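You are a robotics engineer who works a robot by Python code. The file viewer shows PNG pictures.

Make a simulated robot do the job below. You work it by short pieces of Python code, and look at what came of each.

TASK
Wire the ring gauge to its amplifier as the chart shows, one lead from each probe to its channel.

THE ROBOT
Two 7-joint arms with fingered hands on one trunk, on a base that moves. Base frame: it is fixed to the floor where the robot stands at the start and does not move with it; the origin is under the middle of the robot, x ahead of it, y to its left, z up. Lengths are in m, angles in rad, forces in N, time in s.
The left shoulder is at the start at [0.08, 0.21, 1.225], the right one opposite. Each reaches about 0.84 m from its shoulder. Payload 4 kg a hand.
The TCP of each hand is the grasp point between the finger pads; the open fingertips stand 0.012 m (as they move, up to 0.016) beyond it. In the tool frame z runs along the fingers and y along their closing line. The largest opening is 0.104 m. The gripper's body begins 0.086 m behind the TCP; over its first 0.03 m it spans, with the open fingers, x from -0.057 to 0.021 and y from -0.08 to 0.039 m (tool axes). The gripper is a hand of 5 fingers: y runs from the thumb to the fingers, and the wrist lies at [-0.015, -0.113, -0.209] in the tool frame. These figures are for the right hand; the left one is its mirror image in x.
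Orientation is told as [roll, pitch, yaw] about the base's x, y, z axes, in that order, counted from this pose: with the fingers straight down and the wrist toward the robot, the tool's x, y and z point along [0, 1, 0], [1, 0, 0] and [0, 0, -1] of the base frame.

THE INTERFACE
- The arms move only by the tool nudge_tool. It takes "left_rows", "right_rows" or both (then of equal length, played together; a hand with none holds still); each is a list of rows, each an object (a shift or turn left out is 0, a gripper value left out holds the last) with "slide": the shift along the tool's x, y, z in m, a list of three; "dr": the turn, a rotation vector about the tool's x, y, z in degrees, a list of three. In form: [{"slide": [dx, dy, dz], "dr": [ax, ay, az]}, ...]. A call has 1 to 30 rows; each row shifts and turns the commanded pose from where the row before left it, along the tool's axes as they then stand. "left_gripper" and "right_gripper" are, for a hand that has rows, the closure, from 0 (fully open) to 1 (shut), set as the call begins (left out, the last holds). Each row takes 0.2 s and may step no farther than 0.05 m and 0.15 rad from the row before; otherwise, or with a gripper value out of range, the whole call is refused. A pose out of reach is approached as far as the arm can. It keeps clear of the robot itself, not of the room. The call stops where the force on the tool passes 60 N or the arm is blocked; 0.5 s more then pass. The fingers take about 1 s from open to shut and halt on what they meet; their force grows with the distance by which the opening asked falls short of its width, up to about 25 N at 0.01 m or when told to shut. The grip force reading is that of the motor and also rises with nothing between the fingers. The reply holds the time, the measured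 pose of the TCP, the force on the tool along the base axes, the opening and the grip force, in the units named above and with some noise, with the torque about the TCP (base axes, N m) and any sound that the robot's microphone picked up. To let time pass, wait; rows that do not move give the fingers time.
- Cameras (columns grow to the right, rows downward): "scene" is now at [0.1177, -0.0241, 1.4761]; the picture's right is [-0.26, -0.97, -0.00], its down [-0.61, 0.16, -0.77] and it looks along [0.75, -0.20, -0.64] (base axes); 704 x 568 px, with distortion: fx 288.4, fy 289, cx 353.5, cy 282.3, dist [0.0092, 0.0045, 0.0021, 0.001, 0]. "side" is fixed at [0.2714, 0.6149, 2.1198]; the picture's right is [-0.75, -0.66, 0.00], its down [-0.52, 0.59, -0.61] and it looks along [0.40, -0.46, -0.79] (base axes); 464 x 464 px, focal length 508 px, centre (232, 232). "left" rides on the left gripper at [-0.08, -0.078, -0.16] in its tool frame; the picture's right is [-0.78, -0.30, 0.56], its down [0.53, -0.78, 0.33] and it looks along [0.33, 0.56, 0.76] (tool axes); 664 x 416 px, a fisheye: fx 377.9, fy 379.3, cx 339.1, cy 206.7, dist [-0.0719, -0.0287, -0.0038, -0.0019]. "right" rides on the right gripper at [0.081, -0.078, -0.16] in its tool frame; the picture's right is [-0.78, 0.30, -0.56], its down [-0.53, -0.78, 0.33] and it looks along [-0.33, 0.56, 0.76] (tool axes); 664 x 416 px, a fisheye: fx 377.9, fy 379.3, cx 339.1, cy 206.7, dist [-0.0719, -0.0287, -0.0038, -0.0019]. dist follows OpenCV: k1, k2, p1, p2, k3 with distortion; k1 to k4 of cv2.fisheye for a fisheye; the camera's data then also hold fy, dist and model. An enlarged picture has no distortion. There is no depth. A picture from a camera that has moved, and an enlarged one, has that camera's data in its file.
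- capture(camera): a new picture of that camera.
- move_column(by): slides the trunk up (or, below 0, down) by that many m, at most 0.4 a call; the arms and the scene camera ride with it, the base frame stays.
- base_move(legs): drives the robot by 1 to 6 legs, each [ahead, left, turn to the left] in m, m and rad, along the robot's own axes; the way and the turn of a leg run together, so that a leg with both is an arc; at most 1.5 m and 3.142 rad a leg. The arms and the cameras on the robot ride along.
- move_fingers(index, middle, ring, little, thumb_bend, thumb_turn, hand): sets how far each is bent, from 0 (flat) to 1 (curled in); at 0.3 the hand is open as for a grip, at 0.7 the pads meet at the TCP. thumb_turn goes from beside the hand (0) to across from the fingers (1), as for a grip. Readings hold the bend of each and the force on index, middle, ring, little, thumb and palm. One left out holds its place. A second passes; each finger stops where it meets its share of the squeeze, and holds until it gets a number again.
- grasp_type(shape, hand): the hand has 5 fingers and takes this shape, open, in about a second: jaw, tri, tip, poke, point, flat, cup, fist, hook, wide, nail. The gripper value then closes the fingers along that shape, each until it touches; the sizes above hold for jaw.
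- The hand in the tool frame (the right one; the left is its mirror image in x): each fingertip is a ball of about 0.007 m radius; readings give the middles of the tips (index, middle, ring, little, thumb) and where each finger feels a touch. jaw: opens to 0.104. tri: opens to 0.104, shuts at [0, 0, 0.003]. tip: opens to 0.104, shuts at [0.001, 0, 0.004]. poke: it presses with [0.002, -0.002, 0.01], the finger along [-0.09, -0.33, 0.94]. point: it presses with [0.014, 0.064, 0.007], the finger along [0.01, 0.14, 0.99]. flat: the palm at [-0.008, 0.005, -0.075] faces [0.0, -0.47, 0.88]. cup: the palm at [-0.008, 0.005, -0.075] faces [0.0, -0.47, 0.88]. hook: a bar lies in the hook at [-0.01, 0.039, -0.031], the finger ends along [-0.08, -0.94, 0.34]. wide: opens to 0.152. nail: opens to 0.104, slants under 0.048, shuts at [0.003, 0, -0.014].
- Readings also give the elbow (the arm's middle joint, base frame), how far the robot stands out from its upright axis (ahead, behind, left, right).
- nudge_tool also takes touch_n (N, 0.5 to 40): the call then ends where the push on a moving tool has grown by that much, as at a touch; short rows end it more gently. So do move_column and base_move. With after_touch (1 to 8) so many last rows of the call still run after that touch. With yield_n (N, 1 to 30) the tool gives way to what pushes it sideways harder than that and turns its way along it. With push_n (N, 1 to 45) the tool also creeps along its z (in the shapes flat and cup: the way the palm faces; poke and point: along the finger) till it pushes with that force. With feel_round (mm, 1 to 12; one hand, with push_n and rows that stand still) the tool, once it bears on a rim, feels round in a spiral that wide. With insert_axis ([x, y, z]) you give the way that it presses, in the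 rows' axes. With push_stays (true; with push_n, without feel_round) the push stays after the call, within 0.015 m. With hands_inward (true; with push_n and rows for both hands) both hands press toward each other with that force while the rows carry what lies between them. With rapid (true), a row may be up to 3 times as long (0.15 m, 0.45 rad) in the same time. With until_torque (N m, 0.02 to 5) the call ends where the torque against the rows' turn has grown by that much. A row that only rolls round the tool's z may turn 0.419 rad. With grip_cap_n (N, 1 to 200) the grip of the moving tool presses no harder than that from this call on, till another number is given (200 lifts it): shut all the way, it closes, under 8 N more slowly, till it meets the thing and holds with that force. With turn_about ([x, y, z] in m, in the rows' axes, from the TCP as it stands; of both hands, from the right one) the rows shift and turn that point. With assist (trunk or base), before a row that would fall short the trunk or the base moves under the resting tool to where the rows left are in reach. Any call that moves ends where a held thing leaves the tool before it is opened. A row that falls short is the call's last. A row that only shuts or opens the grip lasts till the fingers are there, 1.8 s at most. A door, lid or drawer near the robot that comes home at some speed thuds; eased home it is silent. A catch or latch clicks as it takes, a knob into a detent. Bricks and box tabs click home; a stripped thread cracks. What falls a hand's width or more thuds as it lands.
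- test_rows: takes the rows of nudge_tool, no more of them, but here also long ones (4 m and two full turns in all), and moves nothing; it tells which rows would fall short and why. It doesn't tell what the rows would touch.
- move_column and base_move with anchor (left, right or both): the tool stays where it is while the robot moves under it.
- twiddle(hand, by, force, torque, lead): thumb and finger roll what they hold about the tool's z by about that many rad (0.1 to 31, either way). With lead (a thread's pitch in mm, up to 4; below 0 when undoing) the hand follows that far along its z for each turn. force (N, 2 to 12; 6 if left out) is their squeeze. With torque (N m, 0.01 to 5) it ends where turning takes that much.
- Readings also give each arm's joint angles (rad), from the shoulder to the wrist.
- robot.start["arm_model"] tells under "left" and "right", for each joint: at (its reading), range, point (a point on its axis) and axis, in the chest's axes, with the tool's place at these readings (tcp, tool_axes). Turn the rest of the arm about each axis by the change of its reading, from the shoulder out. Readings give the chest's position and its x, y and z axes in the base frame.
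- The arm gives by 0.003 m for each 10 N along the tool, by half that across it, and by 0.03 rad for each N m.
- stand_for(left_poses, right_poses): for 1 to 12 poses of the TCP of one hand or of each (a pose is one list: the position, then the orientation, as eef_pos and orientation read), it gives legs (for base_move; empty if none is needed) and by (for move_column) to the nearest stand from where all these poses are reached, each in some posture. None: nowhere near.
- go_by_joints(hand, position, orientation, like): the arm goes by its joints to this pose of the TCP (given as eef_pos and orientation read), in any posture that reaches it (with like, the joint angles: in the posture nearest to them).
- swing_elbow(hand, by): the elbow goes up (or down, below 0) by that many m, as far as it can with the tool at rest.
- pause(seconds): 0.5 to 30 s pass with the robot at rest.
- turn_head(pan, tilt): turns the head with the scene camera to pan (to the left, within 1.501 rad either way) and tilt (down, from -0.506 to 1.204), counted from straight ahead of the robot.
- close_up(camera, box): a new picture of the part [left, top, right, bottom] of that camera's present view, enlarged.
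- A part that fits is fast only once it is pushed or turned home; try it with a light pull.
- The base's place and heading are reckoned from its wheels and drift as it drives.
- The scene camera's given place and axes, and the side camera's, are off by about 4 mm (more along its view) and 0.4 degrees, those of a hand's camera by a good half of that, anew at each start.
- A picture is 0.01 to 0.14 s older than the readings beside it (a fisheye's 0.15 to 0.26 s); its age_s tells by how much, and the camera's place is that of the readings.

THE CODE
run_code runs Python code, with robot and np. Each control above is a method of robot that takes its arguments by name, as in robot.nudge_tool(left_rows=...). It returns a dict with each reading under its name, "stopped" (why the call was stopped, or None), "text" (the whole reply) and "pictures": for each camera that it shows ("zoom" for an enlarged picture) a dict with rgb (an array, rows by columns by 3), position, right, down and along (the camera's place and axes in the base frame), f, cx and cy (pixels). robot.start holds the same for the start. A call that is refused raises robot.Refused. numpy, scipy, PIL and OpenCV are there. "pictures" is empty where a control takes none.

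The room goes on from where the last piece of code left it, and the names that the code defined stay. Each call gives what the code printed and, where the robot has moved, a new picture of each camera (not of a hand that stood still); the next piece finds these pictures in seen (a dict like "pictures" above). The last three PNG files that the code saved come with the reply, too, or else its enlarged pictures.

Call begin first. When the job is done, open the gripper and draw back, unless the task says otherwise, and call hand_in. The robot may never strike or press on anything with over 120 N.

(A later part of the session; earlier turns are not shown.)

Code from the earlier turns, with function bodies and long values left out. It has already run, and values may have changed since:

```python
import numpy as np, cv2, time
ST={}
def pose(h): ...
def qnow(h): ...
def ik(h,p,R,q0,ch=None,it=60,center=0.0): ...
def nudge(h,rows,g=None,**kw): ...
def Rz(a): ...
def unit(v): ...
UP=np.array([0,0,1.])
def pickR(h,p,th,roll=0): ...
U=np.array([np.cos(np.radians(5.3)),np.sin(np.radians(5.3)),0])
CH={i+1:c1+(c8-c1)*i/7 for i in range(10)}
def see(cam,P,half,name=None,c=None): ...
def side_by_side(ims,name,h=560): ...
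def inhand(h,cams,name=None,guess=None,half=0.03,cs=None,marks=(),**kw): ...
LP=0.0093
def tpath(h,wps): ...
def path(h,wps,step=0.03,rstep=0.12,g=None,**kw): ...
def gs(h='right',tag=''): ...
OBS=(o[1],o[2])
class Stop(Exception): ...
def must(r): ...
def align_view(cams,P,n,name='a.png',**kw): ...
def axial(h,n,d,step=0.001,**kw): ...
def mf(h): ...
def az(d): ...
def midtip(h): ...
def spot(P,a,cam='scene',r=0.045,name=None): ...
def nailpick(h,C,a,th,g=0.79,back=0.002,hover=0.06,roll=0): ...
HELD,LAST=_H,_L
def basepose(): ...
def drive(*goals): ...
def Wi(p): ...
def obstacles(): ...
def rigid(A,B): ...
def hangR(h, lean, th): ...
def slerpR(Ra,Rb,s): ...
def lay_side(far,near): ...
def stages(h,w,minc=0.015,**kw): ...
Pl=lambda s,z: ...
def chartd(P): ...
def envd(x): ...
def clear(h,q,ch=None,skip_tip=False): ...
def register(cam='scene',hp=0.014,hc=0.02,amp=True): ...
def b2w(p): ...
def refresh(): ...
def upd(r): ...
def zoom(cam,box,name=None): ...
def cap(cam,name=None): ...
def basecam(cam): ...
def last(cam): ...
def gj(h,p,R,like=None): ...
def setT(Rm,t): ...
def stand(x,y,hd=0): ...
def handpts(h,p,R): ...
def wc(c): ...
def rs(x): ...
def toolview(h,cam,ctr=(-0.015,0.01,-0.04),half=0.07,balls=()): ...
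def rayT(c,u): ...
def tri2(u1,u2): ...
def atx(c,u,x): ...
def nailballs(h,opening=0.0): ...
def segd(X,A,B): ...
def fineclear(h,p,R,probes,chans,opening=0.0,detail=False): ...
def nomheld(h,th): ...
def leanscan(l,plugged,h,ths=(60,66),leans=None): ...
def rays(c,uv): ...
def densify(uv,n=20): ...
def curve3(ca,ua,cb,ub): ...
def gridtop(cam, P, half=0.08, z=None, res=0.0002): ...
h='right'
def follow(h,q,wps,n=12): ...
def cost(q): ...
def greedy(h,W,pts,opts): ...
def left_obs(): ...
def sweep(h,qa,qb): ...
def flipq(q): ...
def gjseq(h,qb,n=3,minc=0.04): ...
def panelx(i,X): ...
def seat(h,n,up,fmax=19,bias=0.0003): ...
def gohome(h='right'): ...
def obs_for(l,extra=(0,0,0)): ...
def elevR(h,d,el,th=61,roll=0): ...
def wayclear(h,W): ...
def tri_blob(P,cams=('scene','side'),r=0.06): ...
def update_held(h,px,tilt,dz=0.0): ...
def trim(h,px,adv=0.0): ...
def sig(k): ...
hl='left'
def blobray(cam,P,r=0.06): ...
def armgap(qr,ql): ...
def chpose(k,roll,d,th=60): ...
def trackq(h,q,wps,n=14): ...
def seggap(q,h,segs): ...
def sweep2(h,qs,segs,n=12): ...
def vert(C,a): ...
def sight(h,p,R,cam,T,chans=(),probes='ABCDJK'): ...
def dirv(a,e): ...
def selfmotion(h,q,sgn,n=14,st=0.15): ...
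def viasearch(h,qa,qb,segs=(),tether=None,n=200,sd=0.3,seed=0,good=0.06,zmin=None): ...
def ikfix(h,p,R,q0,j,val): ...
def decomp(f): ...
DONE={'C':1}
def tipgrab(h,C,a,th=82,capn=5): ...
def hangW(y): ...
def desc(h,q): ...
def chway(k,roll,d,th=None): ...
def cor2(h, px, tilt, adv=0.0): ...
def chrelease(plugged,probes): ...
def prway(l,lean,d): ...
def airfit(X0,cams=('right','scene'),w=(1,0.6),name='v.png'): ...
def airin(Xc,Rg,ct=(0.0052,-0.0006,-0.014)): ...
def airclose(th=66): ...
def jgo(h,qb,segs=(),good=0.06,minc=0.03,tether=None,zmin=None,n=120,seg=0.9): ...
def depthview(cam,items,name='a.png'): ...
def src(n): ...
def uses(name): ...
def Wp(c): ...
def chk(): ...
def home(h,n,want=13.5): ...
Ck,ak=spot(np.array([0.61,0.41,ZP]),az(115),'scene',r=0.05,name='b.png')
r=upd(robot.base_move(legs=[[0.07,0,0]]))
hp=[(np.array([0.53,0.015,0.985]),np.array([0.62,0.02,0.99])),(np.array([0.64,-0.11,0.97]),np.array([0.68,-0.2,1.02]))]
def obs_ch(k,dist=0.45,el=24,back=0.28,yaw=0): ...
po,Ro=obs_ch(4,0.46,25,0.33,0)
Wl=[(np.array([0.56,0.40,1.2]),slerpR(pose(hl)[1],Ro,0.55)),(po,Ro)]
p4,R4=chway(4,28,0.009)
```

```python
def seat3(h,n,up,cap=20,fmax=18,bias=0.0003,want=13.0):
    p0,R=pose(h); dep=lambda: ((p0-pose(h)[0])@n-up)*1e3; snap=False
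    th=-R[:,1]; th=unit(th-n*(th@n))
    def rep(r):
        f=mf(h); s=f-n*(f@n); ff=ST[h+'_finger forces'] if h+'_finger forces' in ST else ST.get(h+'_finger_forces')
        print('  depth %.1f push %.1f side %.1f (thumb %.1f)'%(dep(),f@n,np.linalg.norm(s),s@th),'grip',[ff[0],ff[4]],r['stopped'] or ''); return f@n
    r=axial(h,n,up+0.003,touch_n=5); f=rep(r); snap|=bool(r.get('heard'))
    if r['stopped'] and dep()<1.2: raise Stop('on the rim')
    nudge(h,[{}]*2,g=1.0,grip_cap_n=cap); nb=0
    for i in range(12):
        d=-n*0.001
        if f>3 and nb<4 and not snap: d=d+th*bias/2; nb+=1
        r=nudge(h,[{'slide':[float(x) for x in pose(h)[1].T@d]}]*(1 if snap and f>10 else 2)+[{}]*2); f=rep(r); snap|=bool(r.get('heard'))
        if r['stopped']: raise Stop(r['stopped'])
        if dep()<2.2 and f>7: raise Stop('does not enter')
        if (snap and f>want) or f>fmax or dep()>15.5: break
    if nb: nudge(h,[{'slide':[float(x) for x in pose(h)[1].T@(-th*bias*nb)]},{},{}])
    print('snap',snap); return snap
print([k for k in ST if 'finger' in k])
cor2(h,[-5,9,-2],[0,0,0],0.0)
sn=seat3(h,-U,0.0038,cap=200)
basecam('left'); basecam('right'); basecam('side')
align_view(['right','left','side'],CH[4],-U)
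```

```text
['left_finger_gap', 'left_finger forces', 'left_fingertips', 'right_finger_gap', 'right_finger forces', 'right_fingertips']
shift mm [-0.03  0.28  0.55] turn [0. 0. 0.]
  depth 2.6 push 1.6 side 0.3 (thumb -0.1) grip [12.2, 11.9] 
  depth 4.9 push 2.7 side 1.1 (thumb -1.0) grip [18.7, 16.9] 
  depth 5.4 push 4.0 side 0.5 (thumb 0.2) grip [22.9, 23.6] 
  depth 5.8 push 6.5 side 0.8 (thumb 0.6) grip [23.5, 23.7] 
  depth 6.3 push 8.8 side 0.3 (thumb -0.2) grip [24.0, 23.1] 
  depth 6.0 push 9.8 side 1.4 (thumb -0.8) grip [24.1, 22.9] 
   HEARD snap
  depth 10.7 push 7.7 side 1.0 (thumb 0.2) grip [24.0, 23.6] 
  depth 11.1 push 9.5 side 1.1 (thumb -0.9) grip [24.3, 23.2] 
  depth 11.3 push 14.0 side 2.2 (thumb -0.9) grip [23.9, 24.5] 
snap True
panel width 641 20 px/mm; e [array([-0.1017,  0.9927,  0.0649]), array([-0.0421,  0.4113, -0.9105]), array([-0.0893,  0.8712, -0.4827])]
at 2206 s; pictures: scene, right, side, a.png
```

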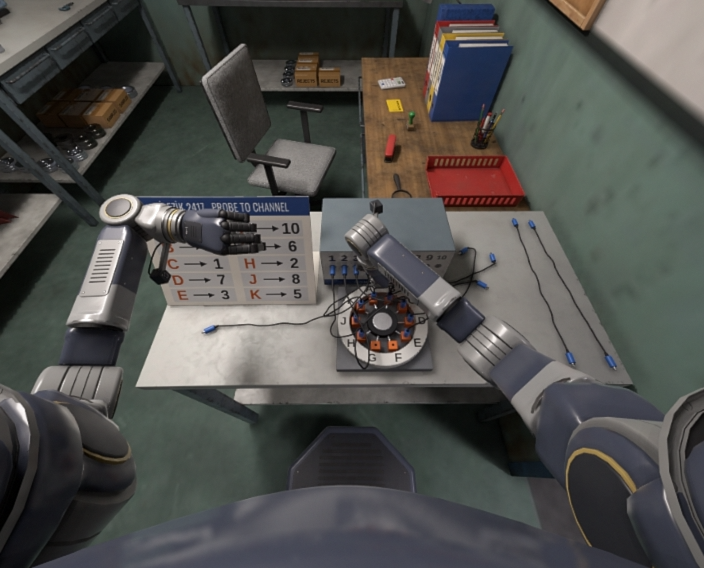

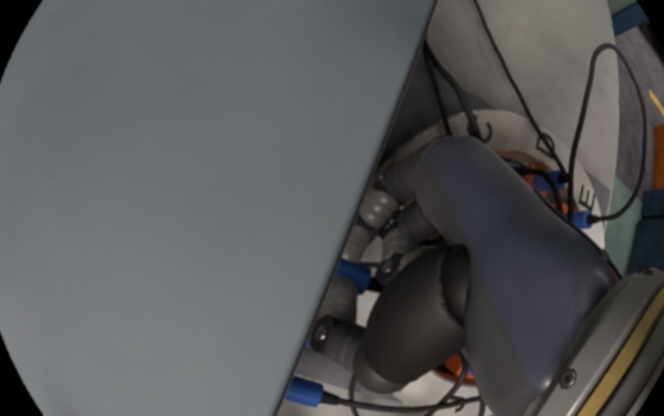

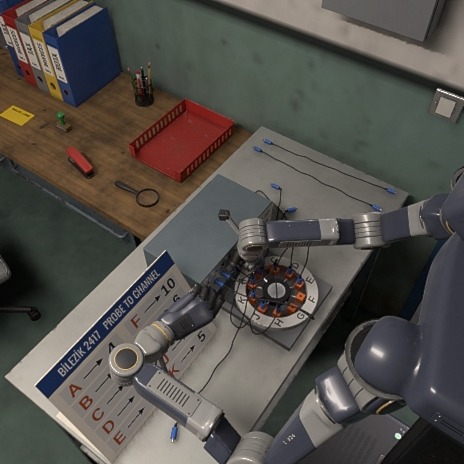

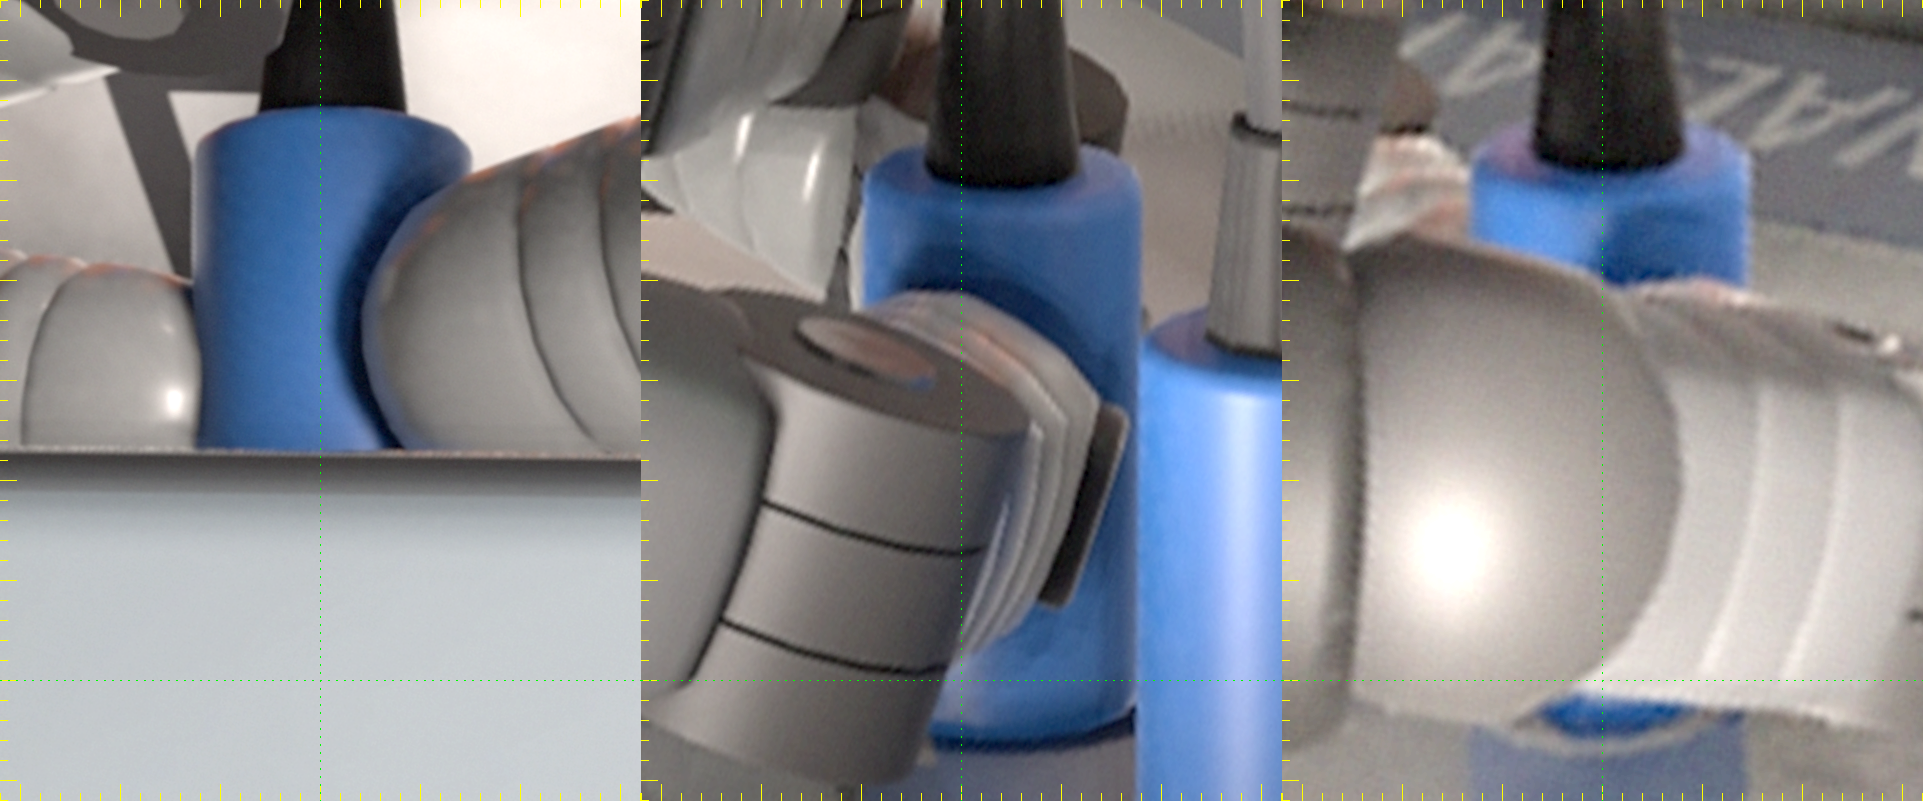

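```python
chrelease([1,2,3],'ABCDEHJK'); DONE['A']=4
p,R=pose(h); must(path(h,[(p+UP*0.05-U*0.01,R)],step=0.015,touch_n=2.5))
PARKL=[(np.array([0.56,0.40,1.21]),Rz(27)@OBS[1]),(np.array([0.48,0.60,1.19]),Rz(60)@OBS[1])]
must(path(hl,PARKL,step=0.035))
basecam('scene'); basecam('side'); Pq=np.array([0.69,0.07,0.93])
side_by_side([see('scene',Pq,0.2)['rgb'],see('side',Pq,0.2)['rgb']],'a.png',h=640)
```

```text
pull -3.4 N after 2.4 mm
every row is in reach [(0.0117, 'amp', 0), (0.0195, 'amp', 0), (0.0498, 'amp', 0)]
right at [ 0.7611 -0.0176  1.0423] err mm 1.4 F [0.17 0.32 0.2 ] gap 0.0212 q [ 0.18  0.73 -0.85  1.55  0.28 -1.97  2.43] stop: None
right at [ 0.7516 -0.0191  1.093 ] err mm 1.0 F [-0.09 -0.11 -1.4 ] gap 0.0212 q [ 0.3   1.   -1.1   1.63  0.65 -2.01  2.66] stop: None
left at [0.4787 0.6005 1.1923] err mm 2.7 F [ 0.14  0.72 -0.4 ] gap 0.0053 q [ 1.86  0.9  -0.64  1.04  2.1  -1.96 -2.18] stop: None
at 2224 s; pictures: scene, right, left, side, a.png
```

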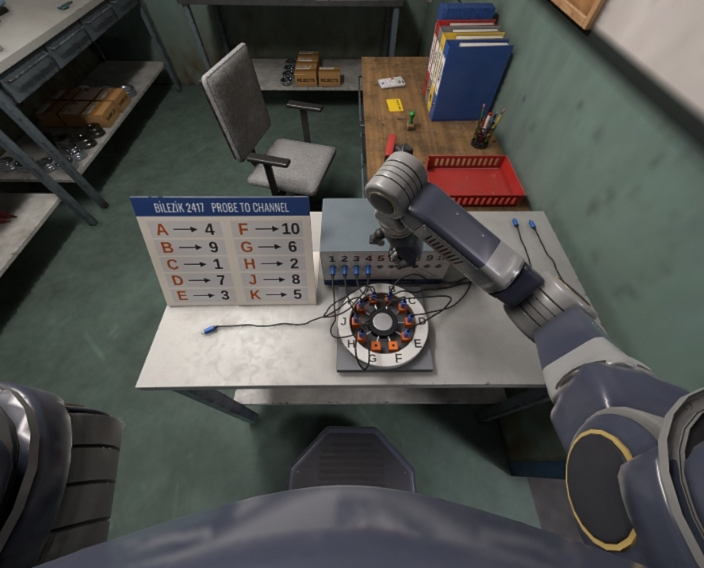

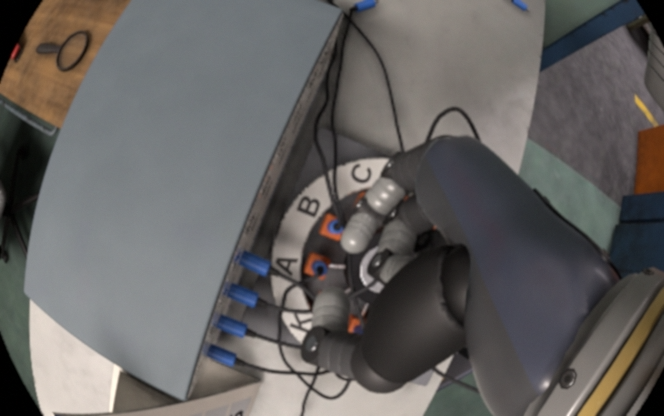

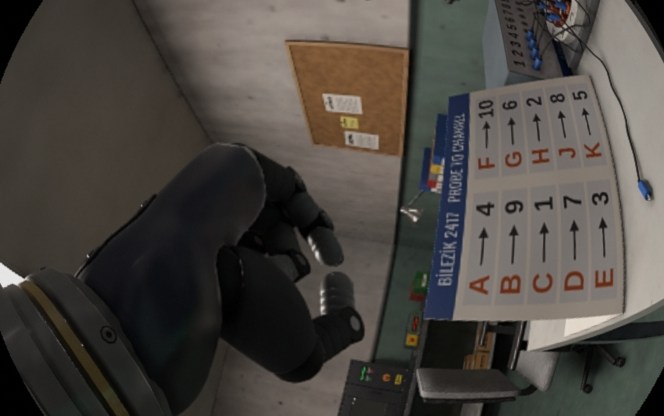

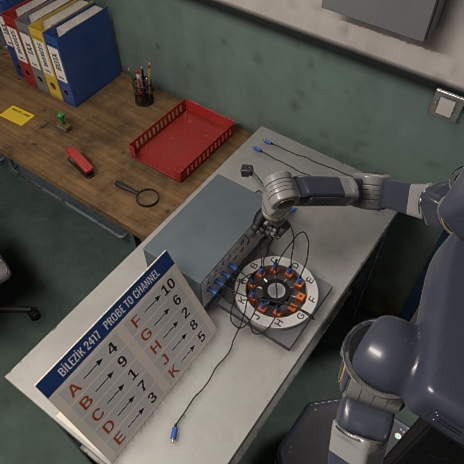

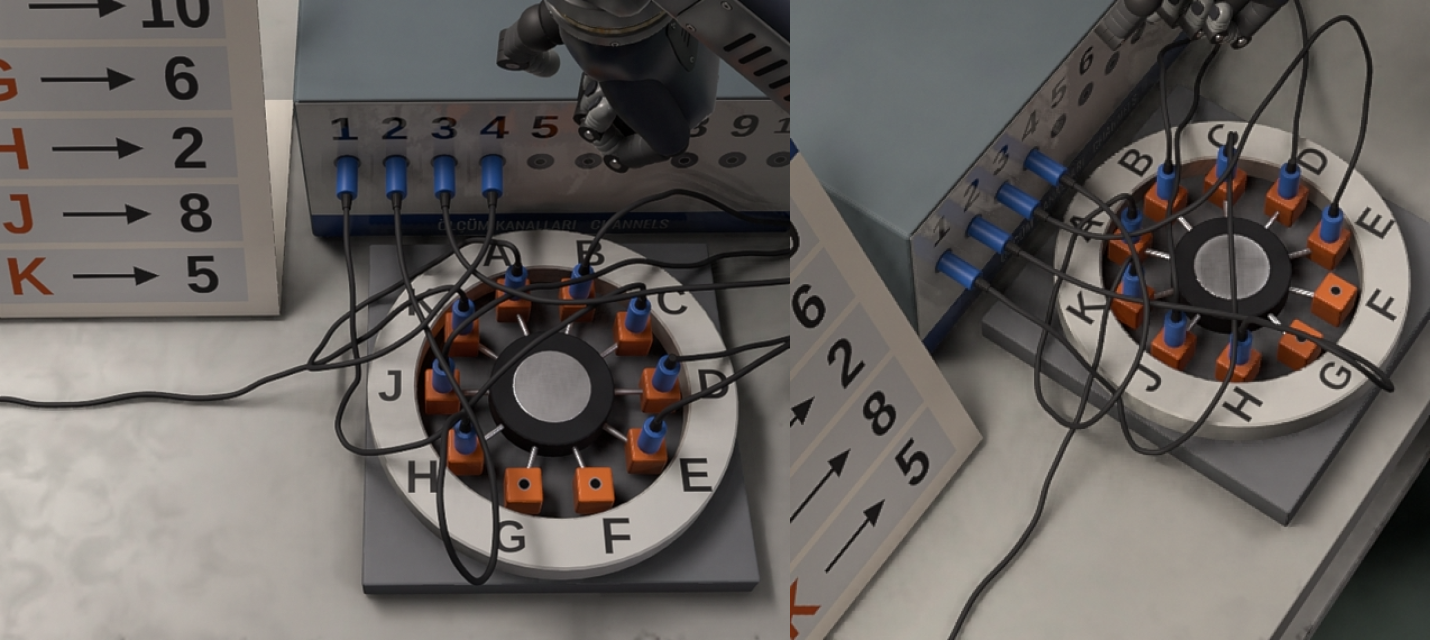

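```python
Ck,ak=spot(Ck,ak,'scene',r=0.05,name='b.png')
Rp=pickR(h,ak,67); pp=Ck-Rp@midtip(h)
print(fineclear(h,pp,Rp,'',[],0.022,True))
Wq=[(np.array([0.68,0.08,1.11]),pickR(h,az(45),70,15)),(np.array([0.61,0.25,1.08]),pickR(h,az(100),67)),(pp+UP*0.11-U*0.01,Rp)]
print(tpath(h,Wq+[(pp,Rp)]),wayclear(h,Wq),trackq(h,qnow(h),Wq+[(pp,Rp)]))
q,e=ik(h,pp,Rp,np.array([-0.55,0.86,-1.46,0.78,0.42,-0.55,1.35])); print(q,e,armgap(q,qnow(hl)),seggap(q,h,hp))
```

```text
spot [0.6188 0.4283 0.8575] az 124 [(205, 0.86)] others []
[(0.0007, 'table', 0), (0.0308, 'chart', 0), (0.2113, 'amp', 5), (0.2155, 'ring', 5)]
right hand would fall short: row 4 (row 4: joint 4 at its end (1 is at the shoulder); short by 0.05 m and 0.0 rad; the last pose is in reach with the trunk moved by -0.2 m; with assist the robot looks for a place from which the rows are in reach) [(0.22, 'amp'), (0.22, 'chart'), (0.12, 'chart')] (None, 0.00515795726989041)
[-0.9948  0.9968 -1.3014  0.0649  0.9479 -0.2355  0.987 ] 0.028903416286900983 0.237 0.126
at 2224 s; pictures: scene, side, b.png
```

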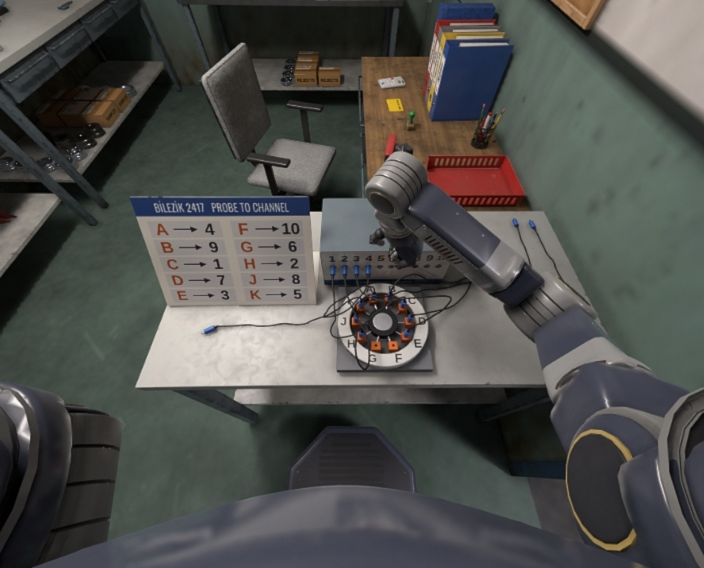

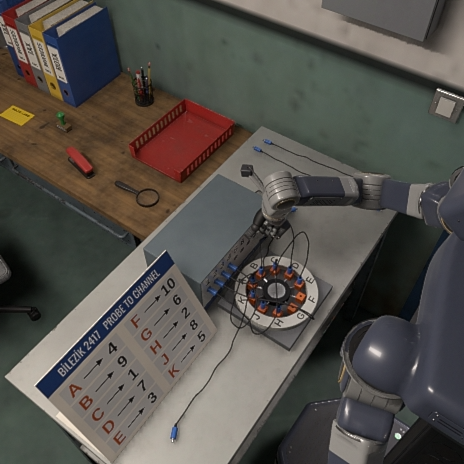

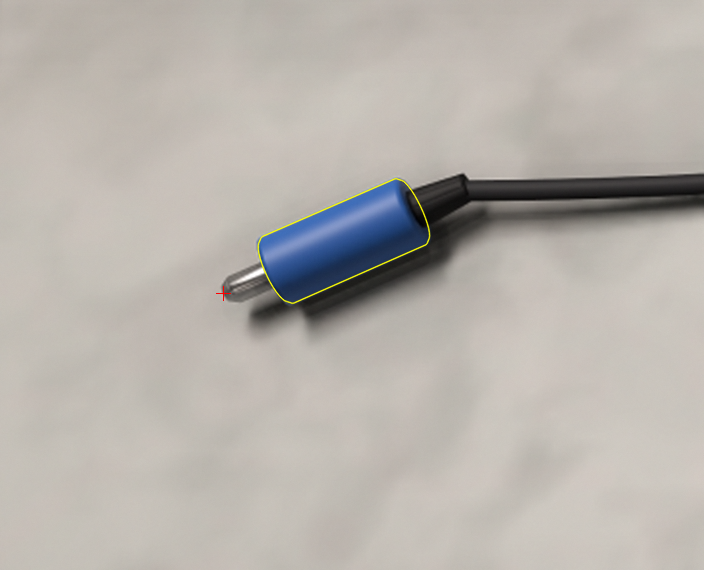

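```python
r=upd(robot.base_move(legs=[[-0.003,0.13,0]],touch_n=5)); print(r['stopped'],r['text'][:200]); register(); register()
Ck,ak=spot(Ck,ak,'scene',r=0.05)
Rp=pickR(h,ak,67); pp=Ck-Rp@midtip(h); print(pose(h)[0],pose(hl)[0])
Wq=[(np.array([0.68,0.17,1.11]),pickR(h,az(45),70,15)),(np.array([0.61,0.29,1.08]),pickR(h,az(100),67)),(pp+UP*0.11-U*0.01,Rp)]
print(tpath(h,Wq+[(pp,Rp)]),wayclear(h,Wq),trackq(h,qnow(h),Wq+[(pp,Rp)]))
```

```text
None clock: 2227.6
left_eef_pos: [0.4759, 0.7211, 1.1918]
left_orientation: [1.015, -0.533, -1.398]
left_contact_force: [-0.1, -0.4, 0.2]
left_moment: [0.03, 0.01, -0.01]
left_finger_gap: 0.0053
left_gripp
resid mm [0.1 0.1 0.3 0.2]
Traceback (most recent call last):
  File "code363", line 1, in <module>
    r=upd(robot.base_move(legs=[[-0.003,0.13,0]],touch_n=5)); print(r['stopped'],r['text'][:200]); register(); register()
                                                                                                   ~~~~~~~~^^
Stop: few holes
at 2228 s; pictures: scene, right, left, side, 3079_zoom.png, 3080_zoom.png, 3081_zoom.png
```

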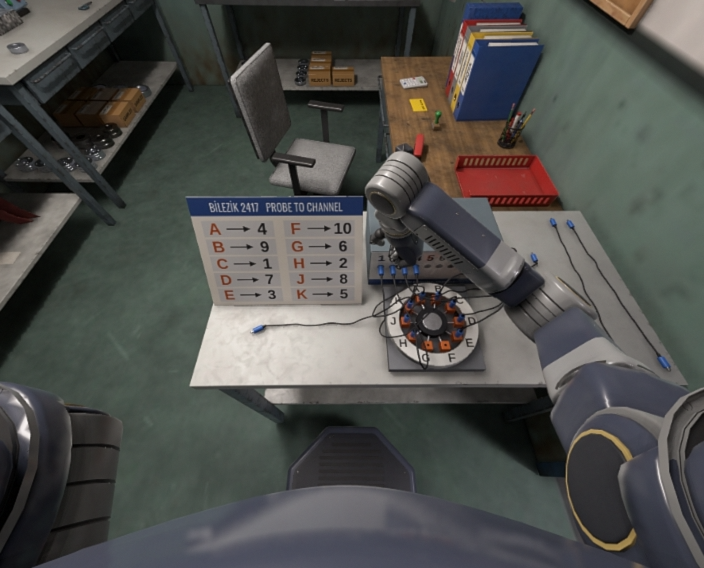

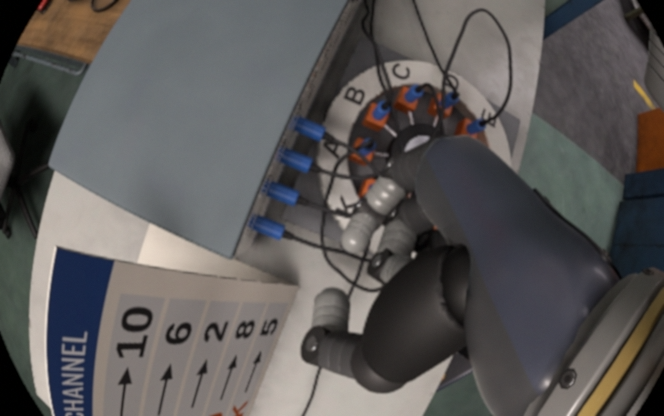

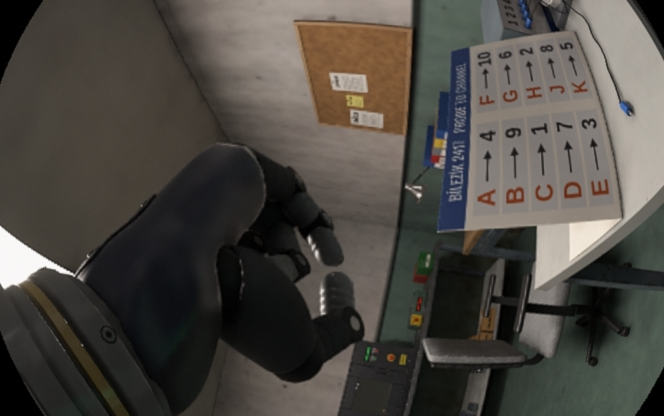

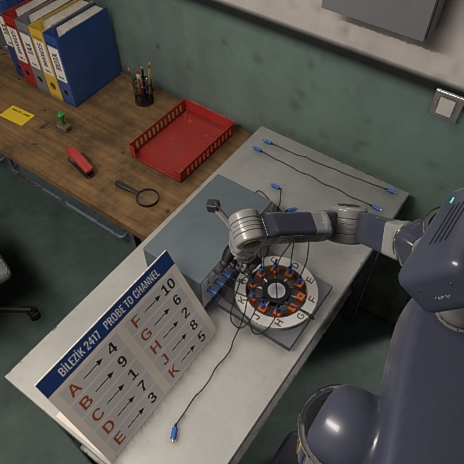

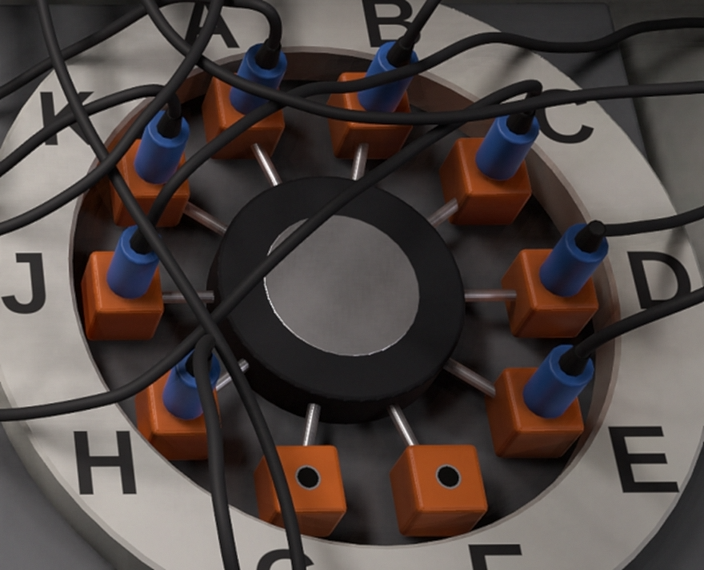

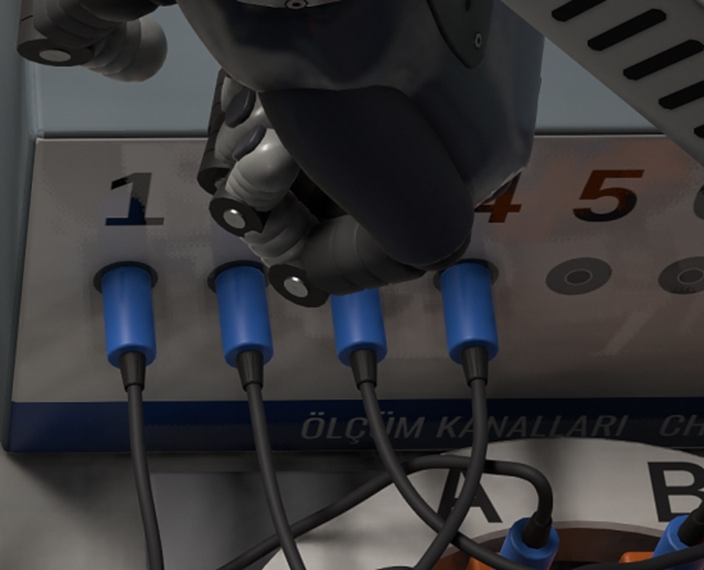

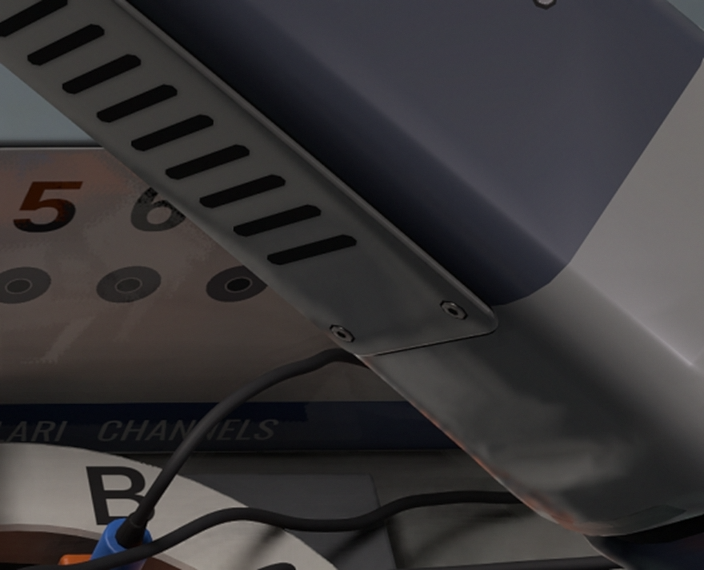

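```python
print(pose(h)[0],clear(h,qnow(h)),mf(h))
Ck,ak=spot(Ck,ak,'scene',r=0.05)
Rp=pickR(h,ak,67); pp=Ck-Rp@midtip(h); print(pose(h)[0],pose(hl)[0])
Wq=[(np.array([0.67,0.13,1.11]),pickR(h,az(30),70,20)),(np.array([0.61,0.25,1.08]),pickR(h,az(100),67)),(pp+UP*0.11-U*0.015,Rp)]
print(tpath(h,Wq+[(pp,Rp)]),wayclear(h,Wq),trackq(h,qnow(h),Wq+[(pp,Rp)]))
must(path(h,Wq,step=0.03,touch_n=None)) if False else must(path(h,Wq,step=0.03))
try: register()
except Stop as e: print(e)
```

```text
[0.7385 0.1098 1.0924] (0.094, 'amp', 0) [-0.5  -0.05 -0.2 ]
spot [0.6198 0.4264 0.8575] az 124 [(200, 0.84)] others []
[0.7385 0.1098 1.0924] [0.4676 0.73   1.1918]
every row is in reach [(0.21, 'chart'), (0.22, 'chart'), (0.13, 'chart')] ([array([ 0.41,  1.48, -1.62,  1.91,  1.07, -1.69,  2.78]), array([ 0.35,  1.18, -1.71,  2.  ,  0.48, -1.28,  1.8 ]), array([-0.22,  0.87, -1.4 ,  1.19,  0.48, -0.78,  1.19]), array([-0.42,  0.72, -1.18,  0.76,  0.45, -0.46,  1.  ])], 0.07)
right at [0.6036 0.426  0.9536] err mm 1.1 F [-0.38 -0.24 -1.  ] gap 0.0212 q [-0.22  1.11 -1.76  1.19  0.6  -0.66  1.52] stop: None
resid mm [0.1 0.1]
few holes
at 2233 s; pictures: scene, right, side, 3089_zoom.png, 3090_zoom.png, 3091_zoom.png
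```

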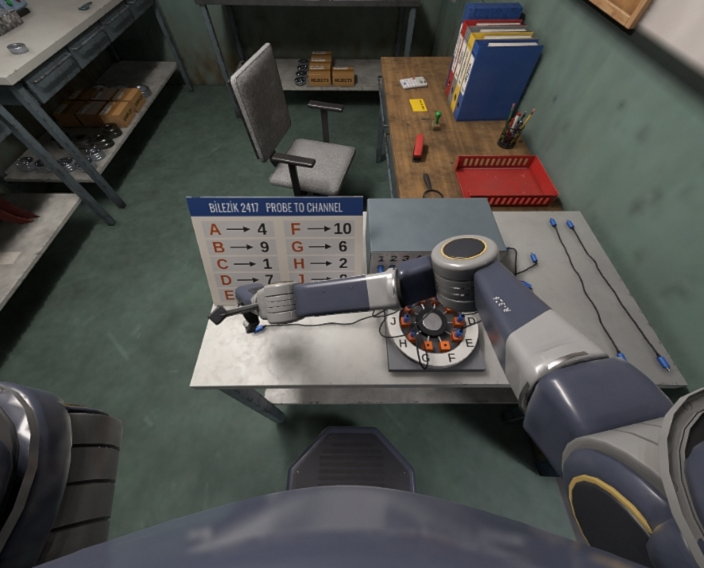

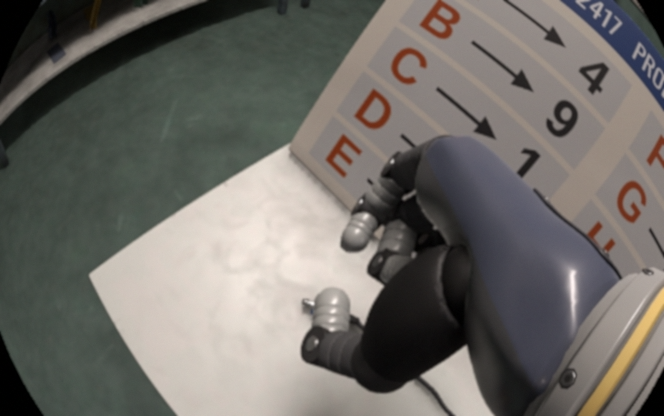

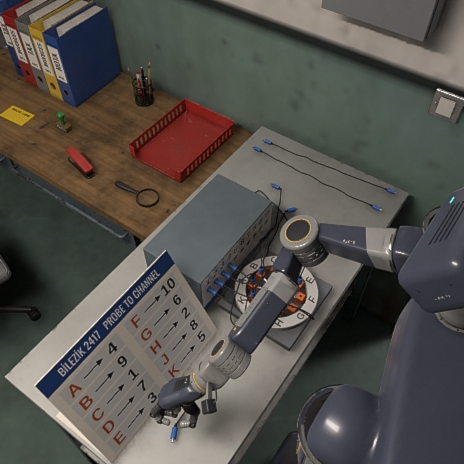

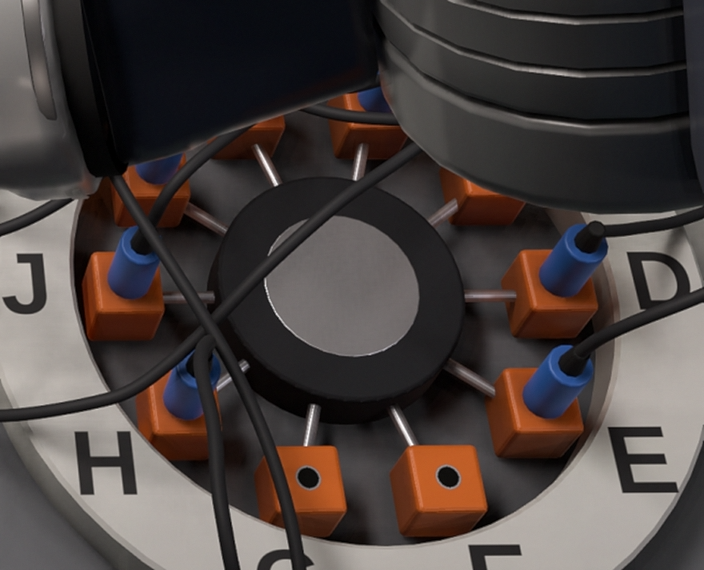

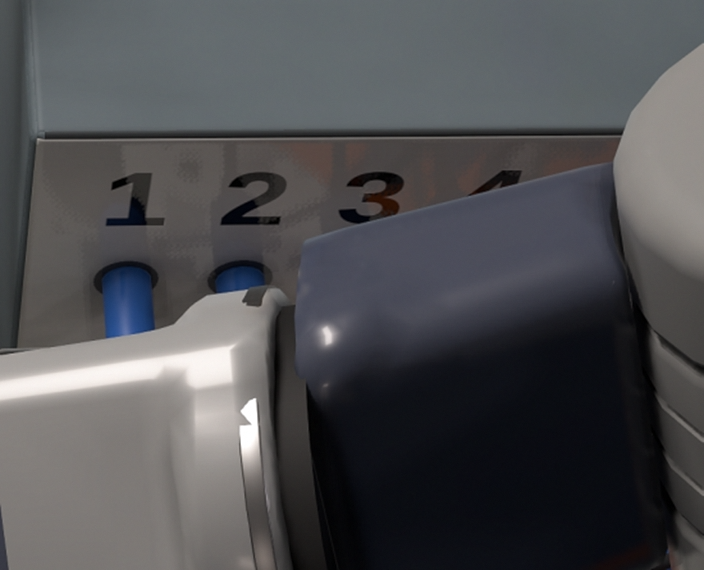

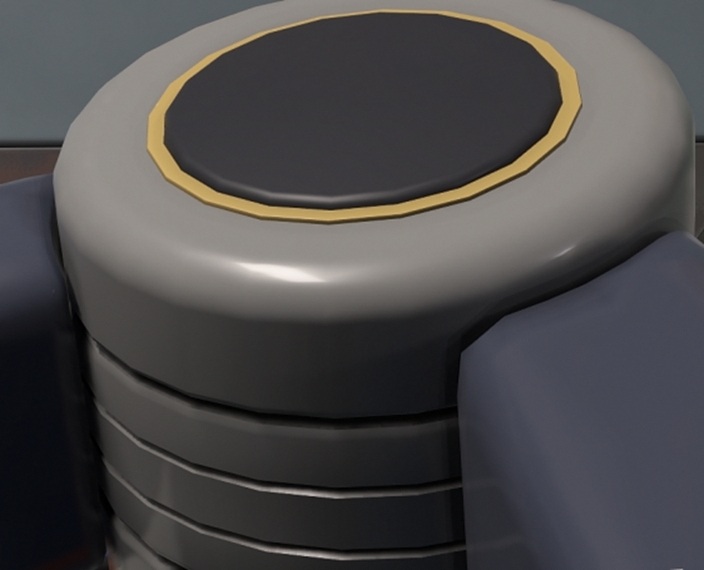

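```python
nailpick(h,Ck,ak,67,back=0.003)
nudge(h,[{}]*3,g=1.0,grip_cap_n=14); gs(h)
basecam('right'); inhand(h,['right'],'v.png')
```

```text
right at [0.619  0.4277 0.8573] err mm 1.8 F [-1.3  -0.02  0.7 ] gap 0.0217 q [-0.36  0.96 -1.76  0.82  0.57 -0.4   1.47] stop: None
refine [0.6245 0.4238 0.8574] az 124 [(195, 0.78)] shift mm 5.4
landed tips z 0.8579 0.8588 [0.1, 0.0, 0.0, 0.0, 0.5, 0.0] touch
shut gap 0.009 f [6.7, 0.0, 0.0, 0.0, 5.8, 0.1] tips [ 0.0033  0.0113 -0.0139] [ 0.0028 -0.0143 -0.0154] touch [[0.0017, 0.0078, -0.0128], None, None, None, [0.0031, -0.0082, -0.0152]] 
lift gap 0.0072 f [10.7, 0.0, 0.0, 0.0, 10.4, 0.0] tips [ 0.0037  0.0093 -0.0144] [ 0.0034 -0.0125 -0.0153] touch [[0.0042, 0.0057, -0.0137], None, None, None, [0.0028, -0.0077, -0.0138]] 
 gap 0.0072 f [11.3, 0.0, 0.1, 0.0, 11.1, 0.0] tips [ 0.0062  0.0096 -0.0142] [ 0.0021 -0.0129 -0.0147] touch [[0.0044, 0.0041, -0.0134], None, None, None, [0.0027, -0.0078, -0.0134]] 
in hand [ 0.0048 -0.0023 -0.0065] [ 0.9107 -0.2115  0.3547] theta 68.7 [(107, 0.84)] offs mm [array([0., 0., 0.])]
at 2243 s; pictures: scene, right, side, v.png
```

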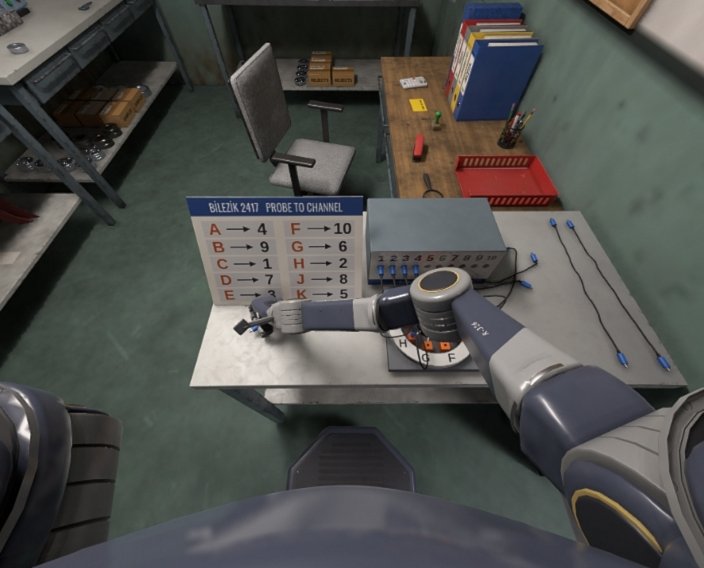

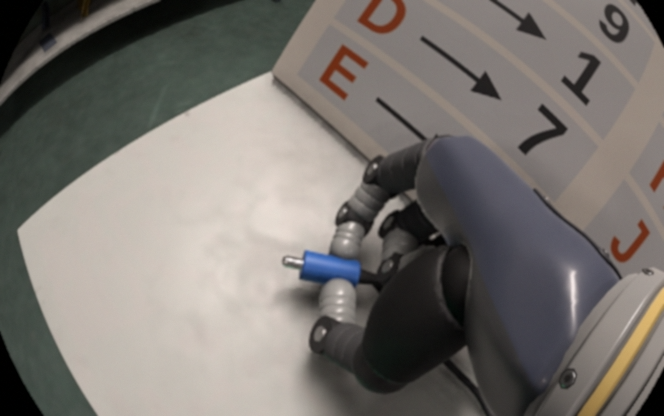

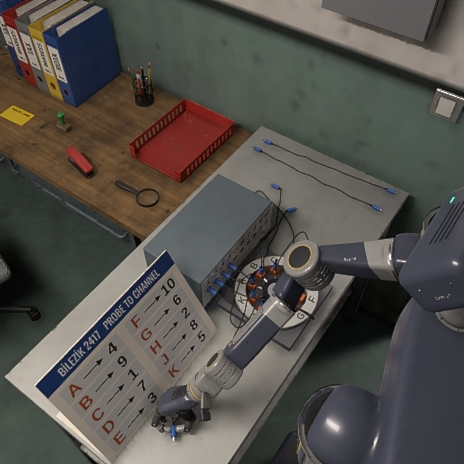

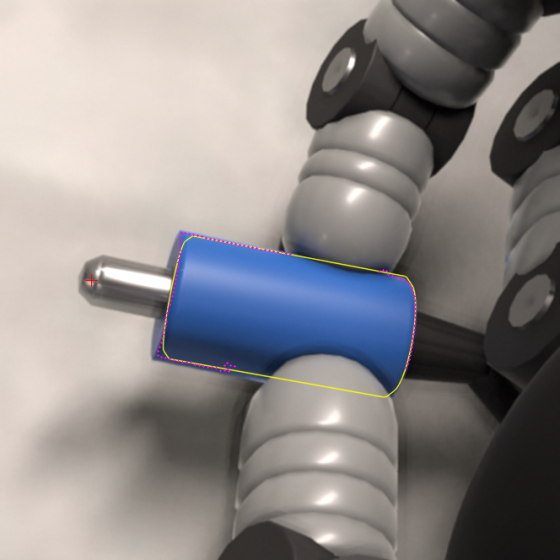

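```python
p,R=pose(h); print(mf(h))
must(path(h,[(p+np.array([-0.015,-0.06,0.015]),R)],step=0.01,touch_n=3)); gs(h)
HELD[h]=(np.array([0.006,-0.001,-0.012]),HELD[h][1])
basecam('right'); basecam('side'); inhand(h,['right','side'],'v.png')
```

```text
[ 0.07 -0.01 -0.43]
right at [0.6108 0.3647 0.8716] err mm 1.7 F [-0.18 -0.22  0.5 ] gap 0.007 q [-0.04  0.9  -1.81  1.15  0.38 -0.52  1.49] stop: None
 gap 0.007 f [13.4, 0.0, 0.0, 0.0, 13.0, 0.0] tips [ 0.0062  0.0096 -0.0142] [ 0.0037 -0.0133 -0.0148] touch [[0.0071, 0.0054, -0.0138], None, None, None, [0.0041, -0.0085, -0.0142]] 
in hand [ 0.0064 -0.0015 -0.0075] [ 0.9473 -0.0871  0.3083] theta 72.0 [(95, 0.75), (109, 0.52)] offs mm [array([0., 0., 0.]), array([-2.7,  2.9, -1.3])]
at 2246 s; pictures: scene, right, side, v.png
```

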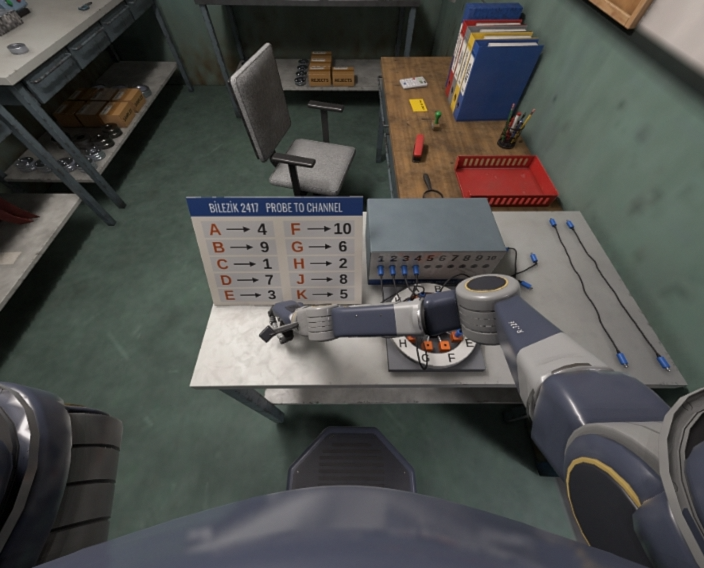

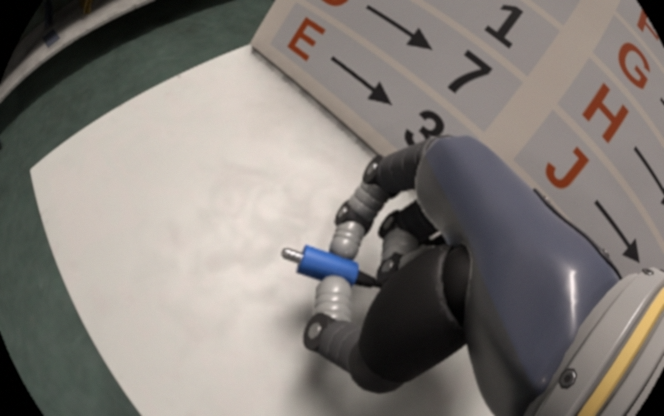

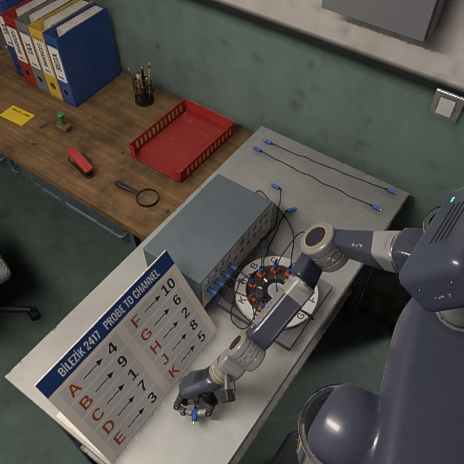

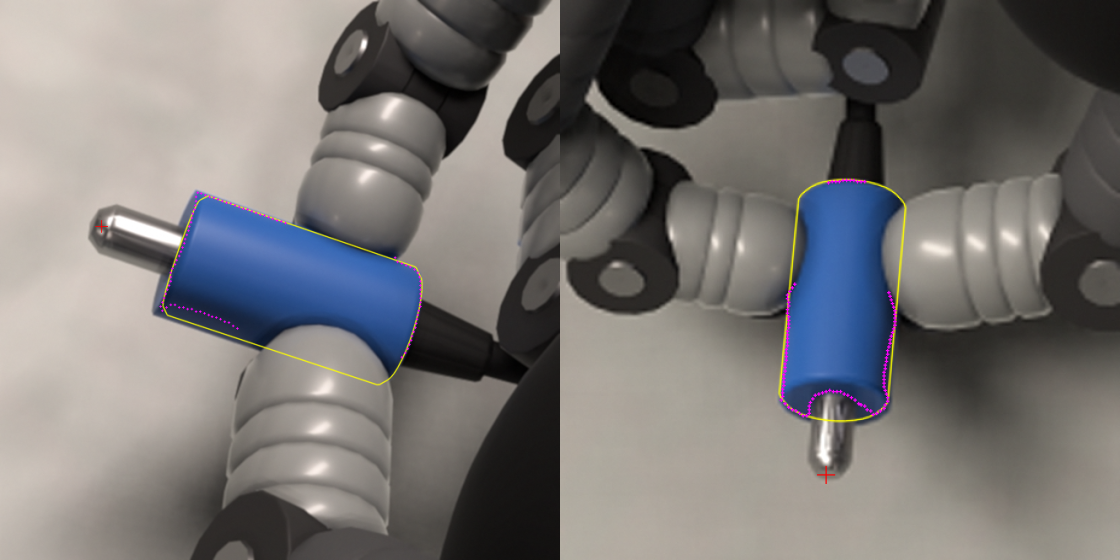

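```python
HELD[h]=(np.array([0.0075,-0.0015,-0.0105]),HELD[h][1])
p5,R5=chway(5,28,0.012); print(fineclear(h,*chway(5,28,-LP),'ABCDEHJK',[1,2,3,4],0.0,True))
Wq=[(np.array([0.61,0.30,0.95]),pickR(h,az(118),70)),(np.array([0.63,0.2,1.05]),pickR(h,az(85),70,5)),(np.array([0.69,0.08,1.08]),pickR(h,az(40),70,18)),(p5+UP*0.1-U*0.02,R5)]
print(tpath(h,Wq+[(p5,R5)]),wayclear(h,Wq),trackq(h,qnow(h),Wq+[(p5,R5)]))
must(path(h,Wq,step=0.02,touch_n=3)); gs(h)
basecam('scene'); basecam('side'); basecam('right'); inhand(h,['right'])
Pq=np.array([0.70,0.07,0.95])
side_by_side([see('scene',Pq,0.2)['rgb'],see('side',Pq,0.2)['rgb']],'a.png',h=640)
```

```text
[(0.0076, 4, 4), (0.0106, 'amp', 4), (0.0126, 'B', 2), (0.029, 'A', 3)]
every row is in reach [(0.14, 'chart'), (0.2, 'amp'), (0.19, 'amp'), (0.13, 'amp')] ([array([ 0.3 ,  0.59, -1.49,  1.58,  0.28, -0.96,  1.02]), array([ 0.32,  0.44, -1.19,  1.97,  0.04, -1.6 ,  1.26]), array([ 0.37,  0.56, -0.91,  1.95,  0.13, -1.98,  1.72]), array([ 0.62,  0.67, -0.98,  1.67,  0.33, -1.91,  2.2 ]), array([ 0.62,  0.56, -1.03,  1.42,  0.23, -1.6 ,  2.18])], 0.03)
right at [ 0.7514 -0.0203  1.0311] err mm 3.0 F [-0.08 -0.21 -0.2 ] gap 0.0064 q [ 0.76  0.86 -1.27  1.68  0.58 -1.82  2.4 ] stop: None
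 gap 0.0064 f [13.2, 0.0, 0.0, 0.0, 12.8, 0.0] tips [ 0.0052  0.0104 -0.0124] [ 0.0037 -0.0133 -0.0148] touch [[0.0051, 0.005, -0.0127], None, None, None, [0.0042, -0.0086, -0.0143]] 
in hand [ 0.005  -0.0012 -0.0083] [ 0.9722 -0.0453  0.2296] theta 76.7 [(101, 0.7)] offs mm [array([0., 0., 0.])]
at 2267 s; pictures: scene, right, side, a.png
```

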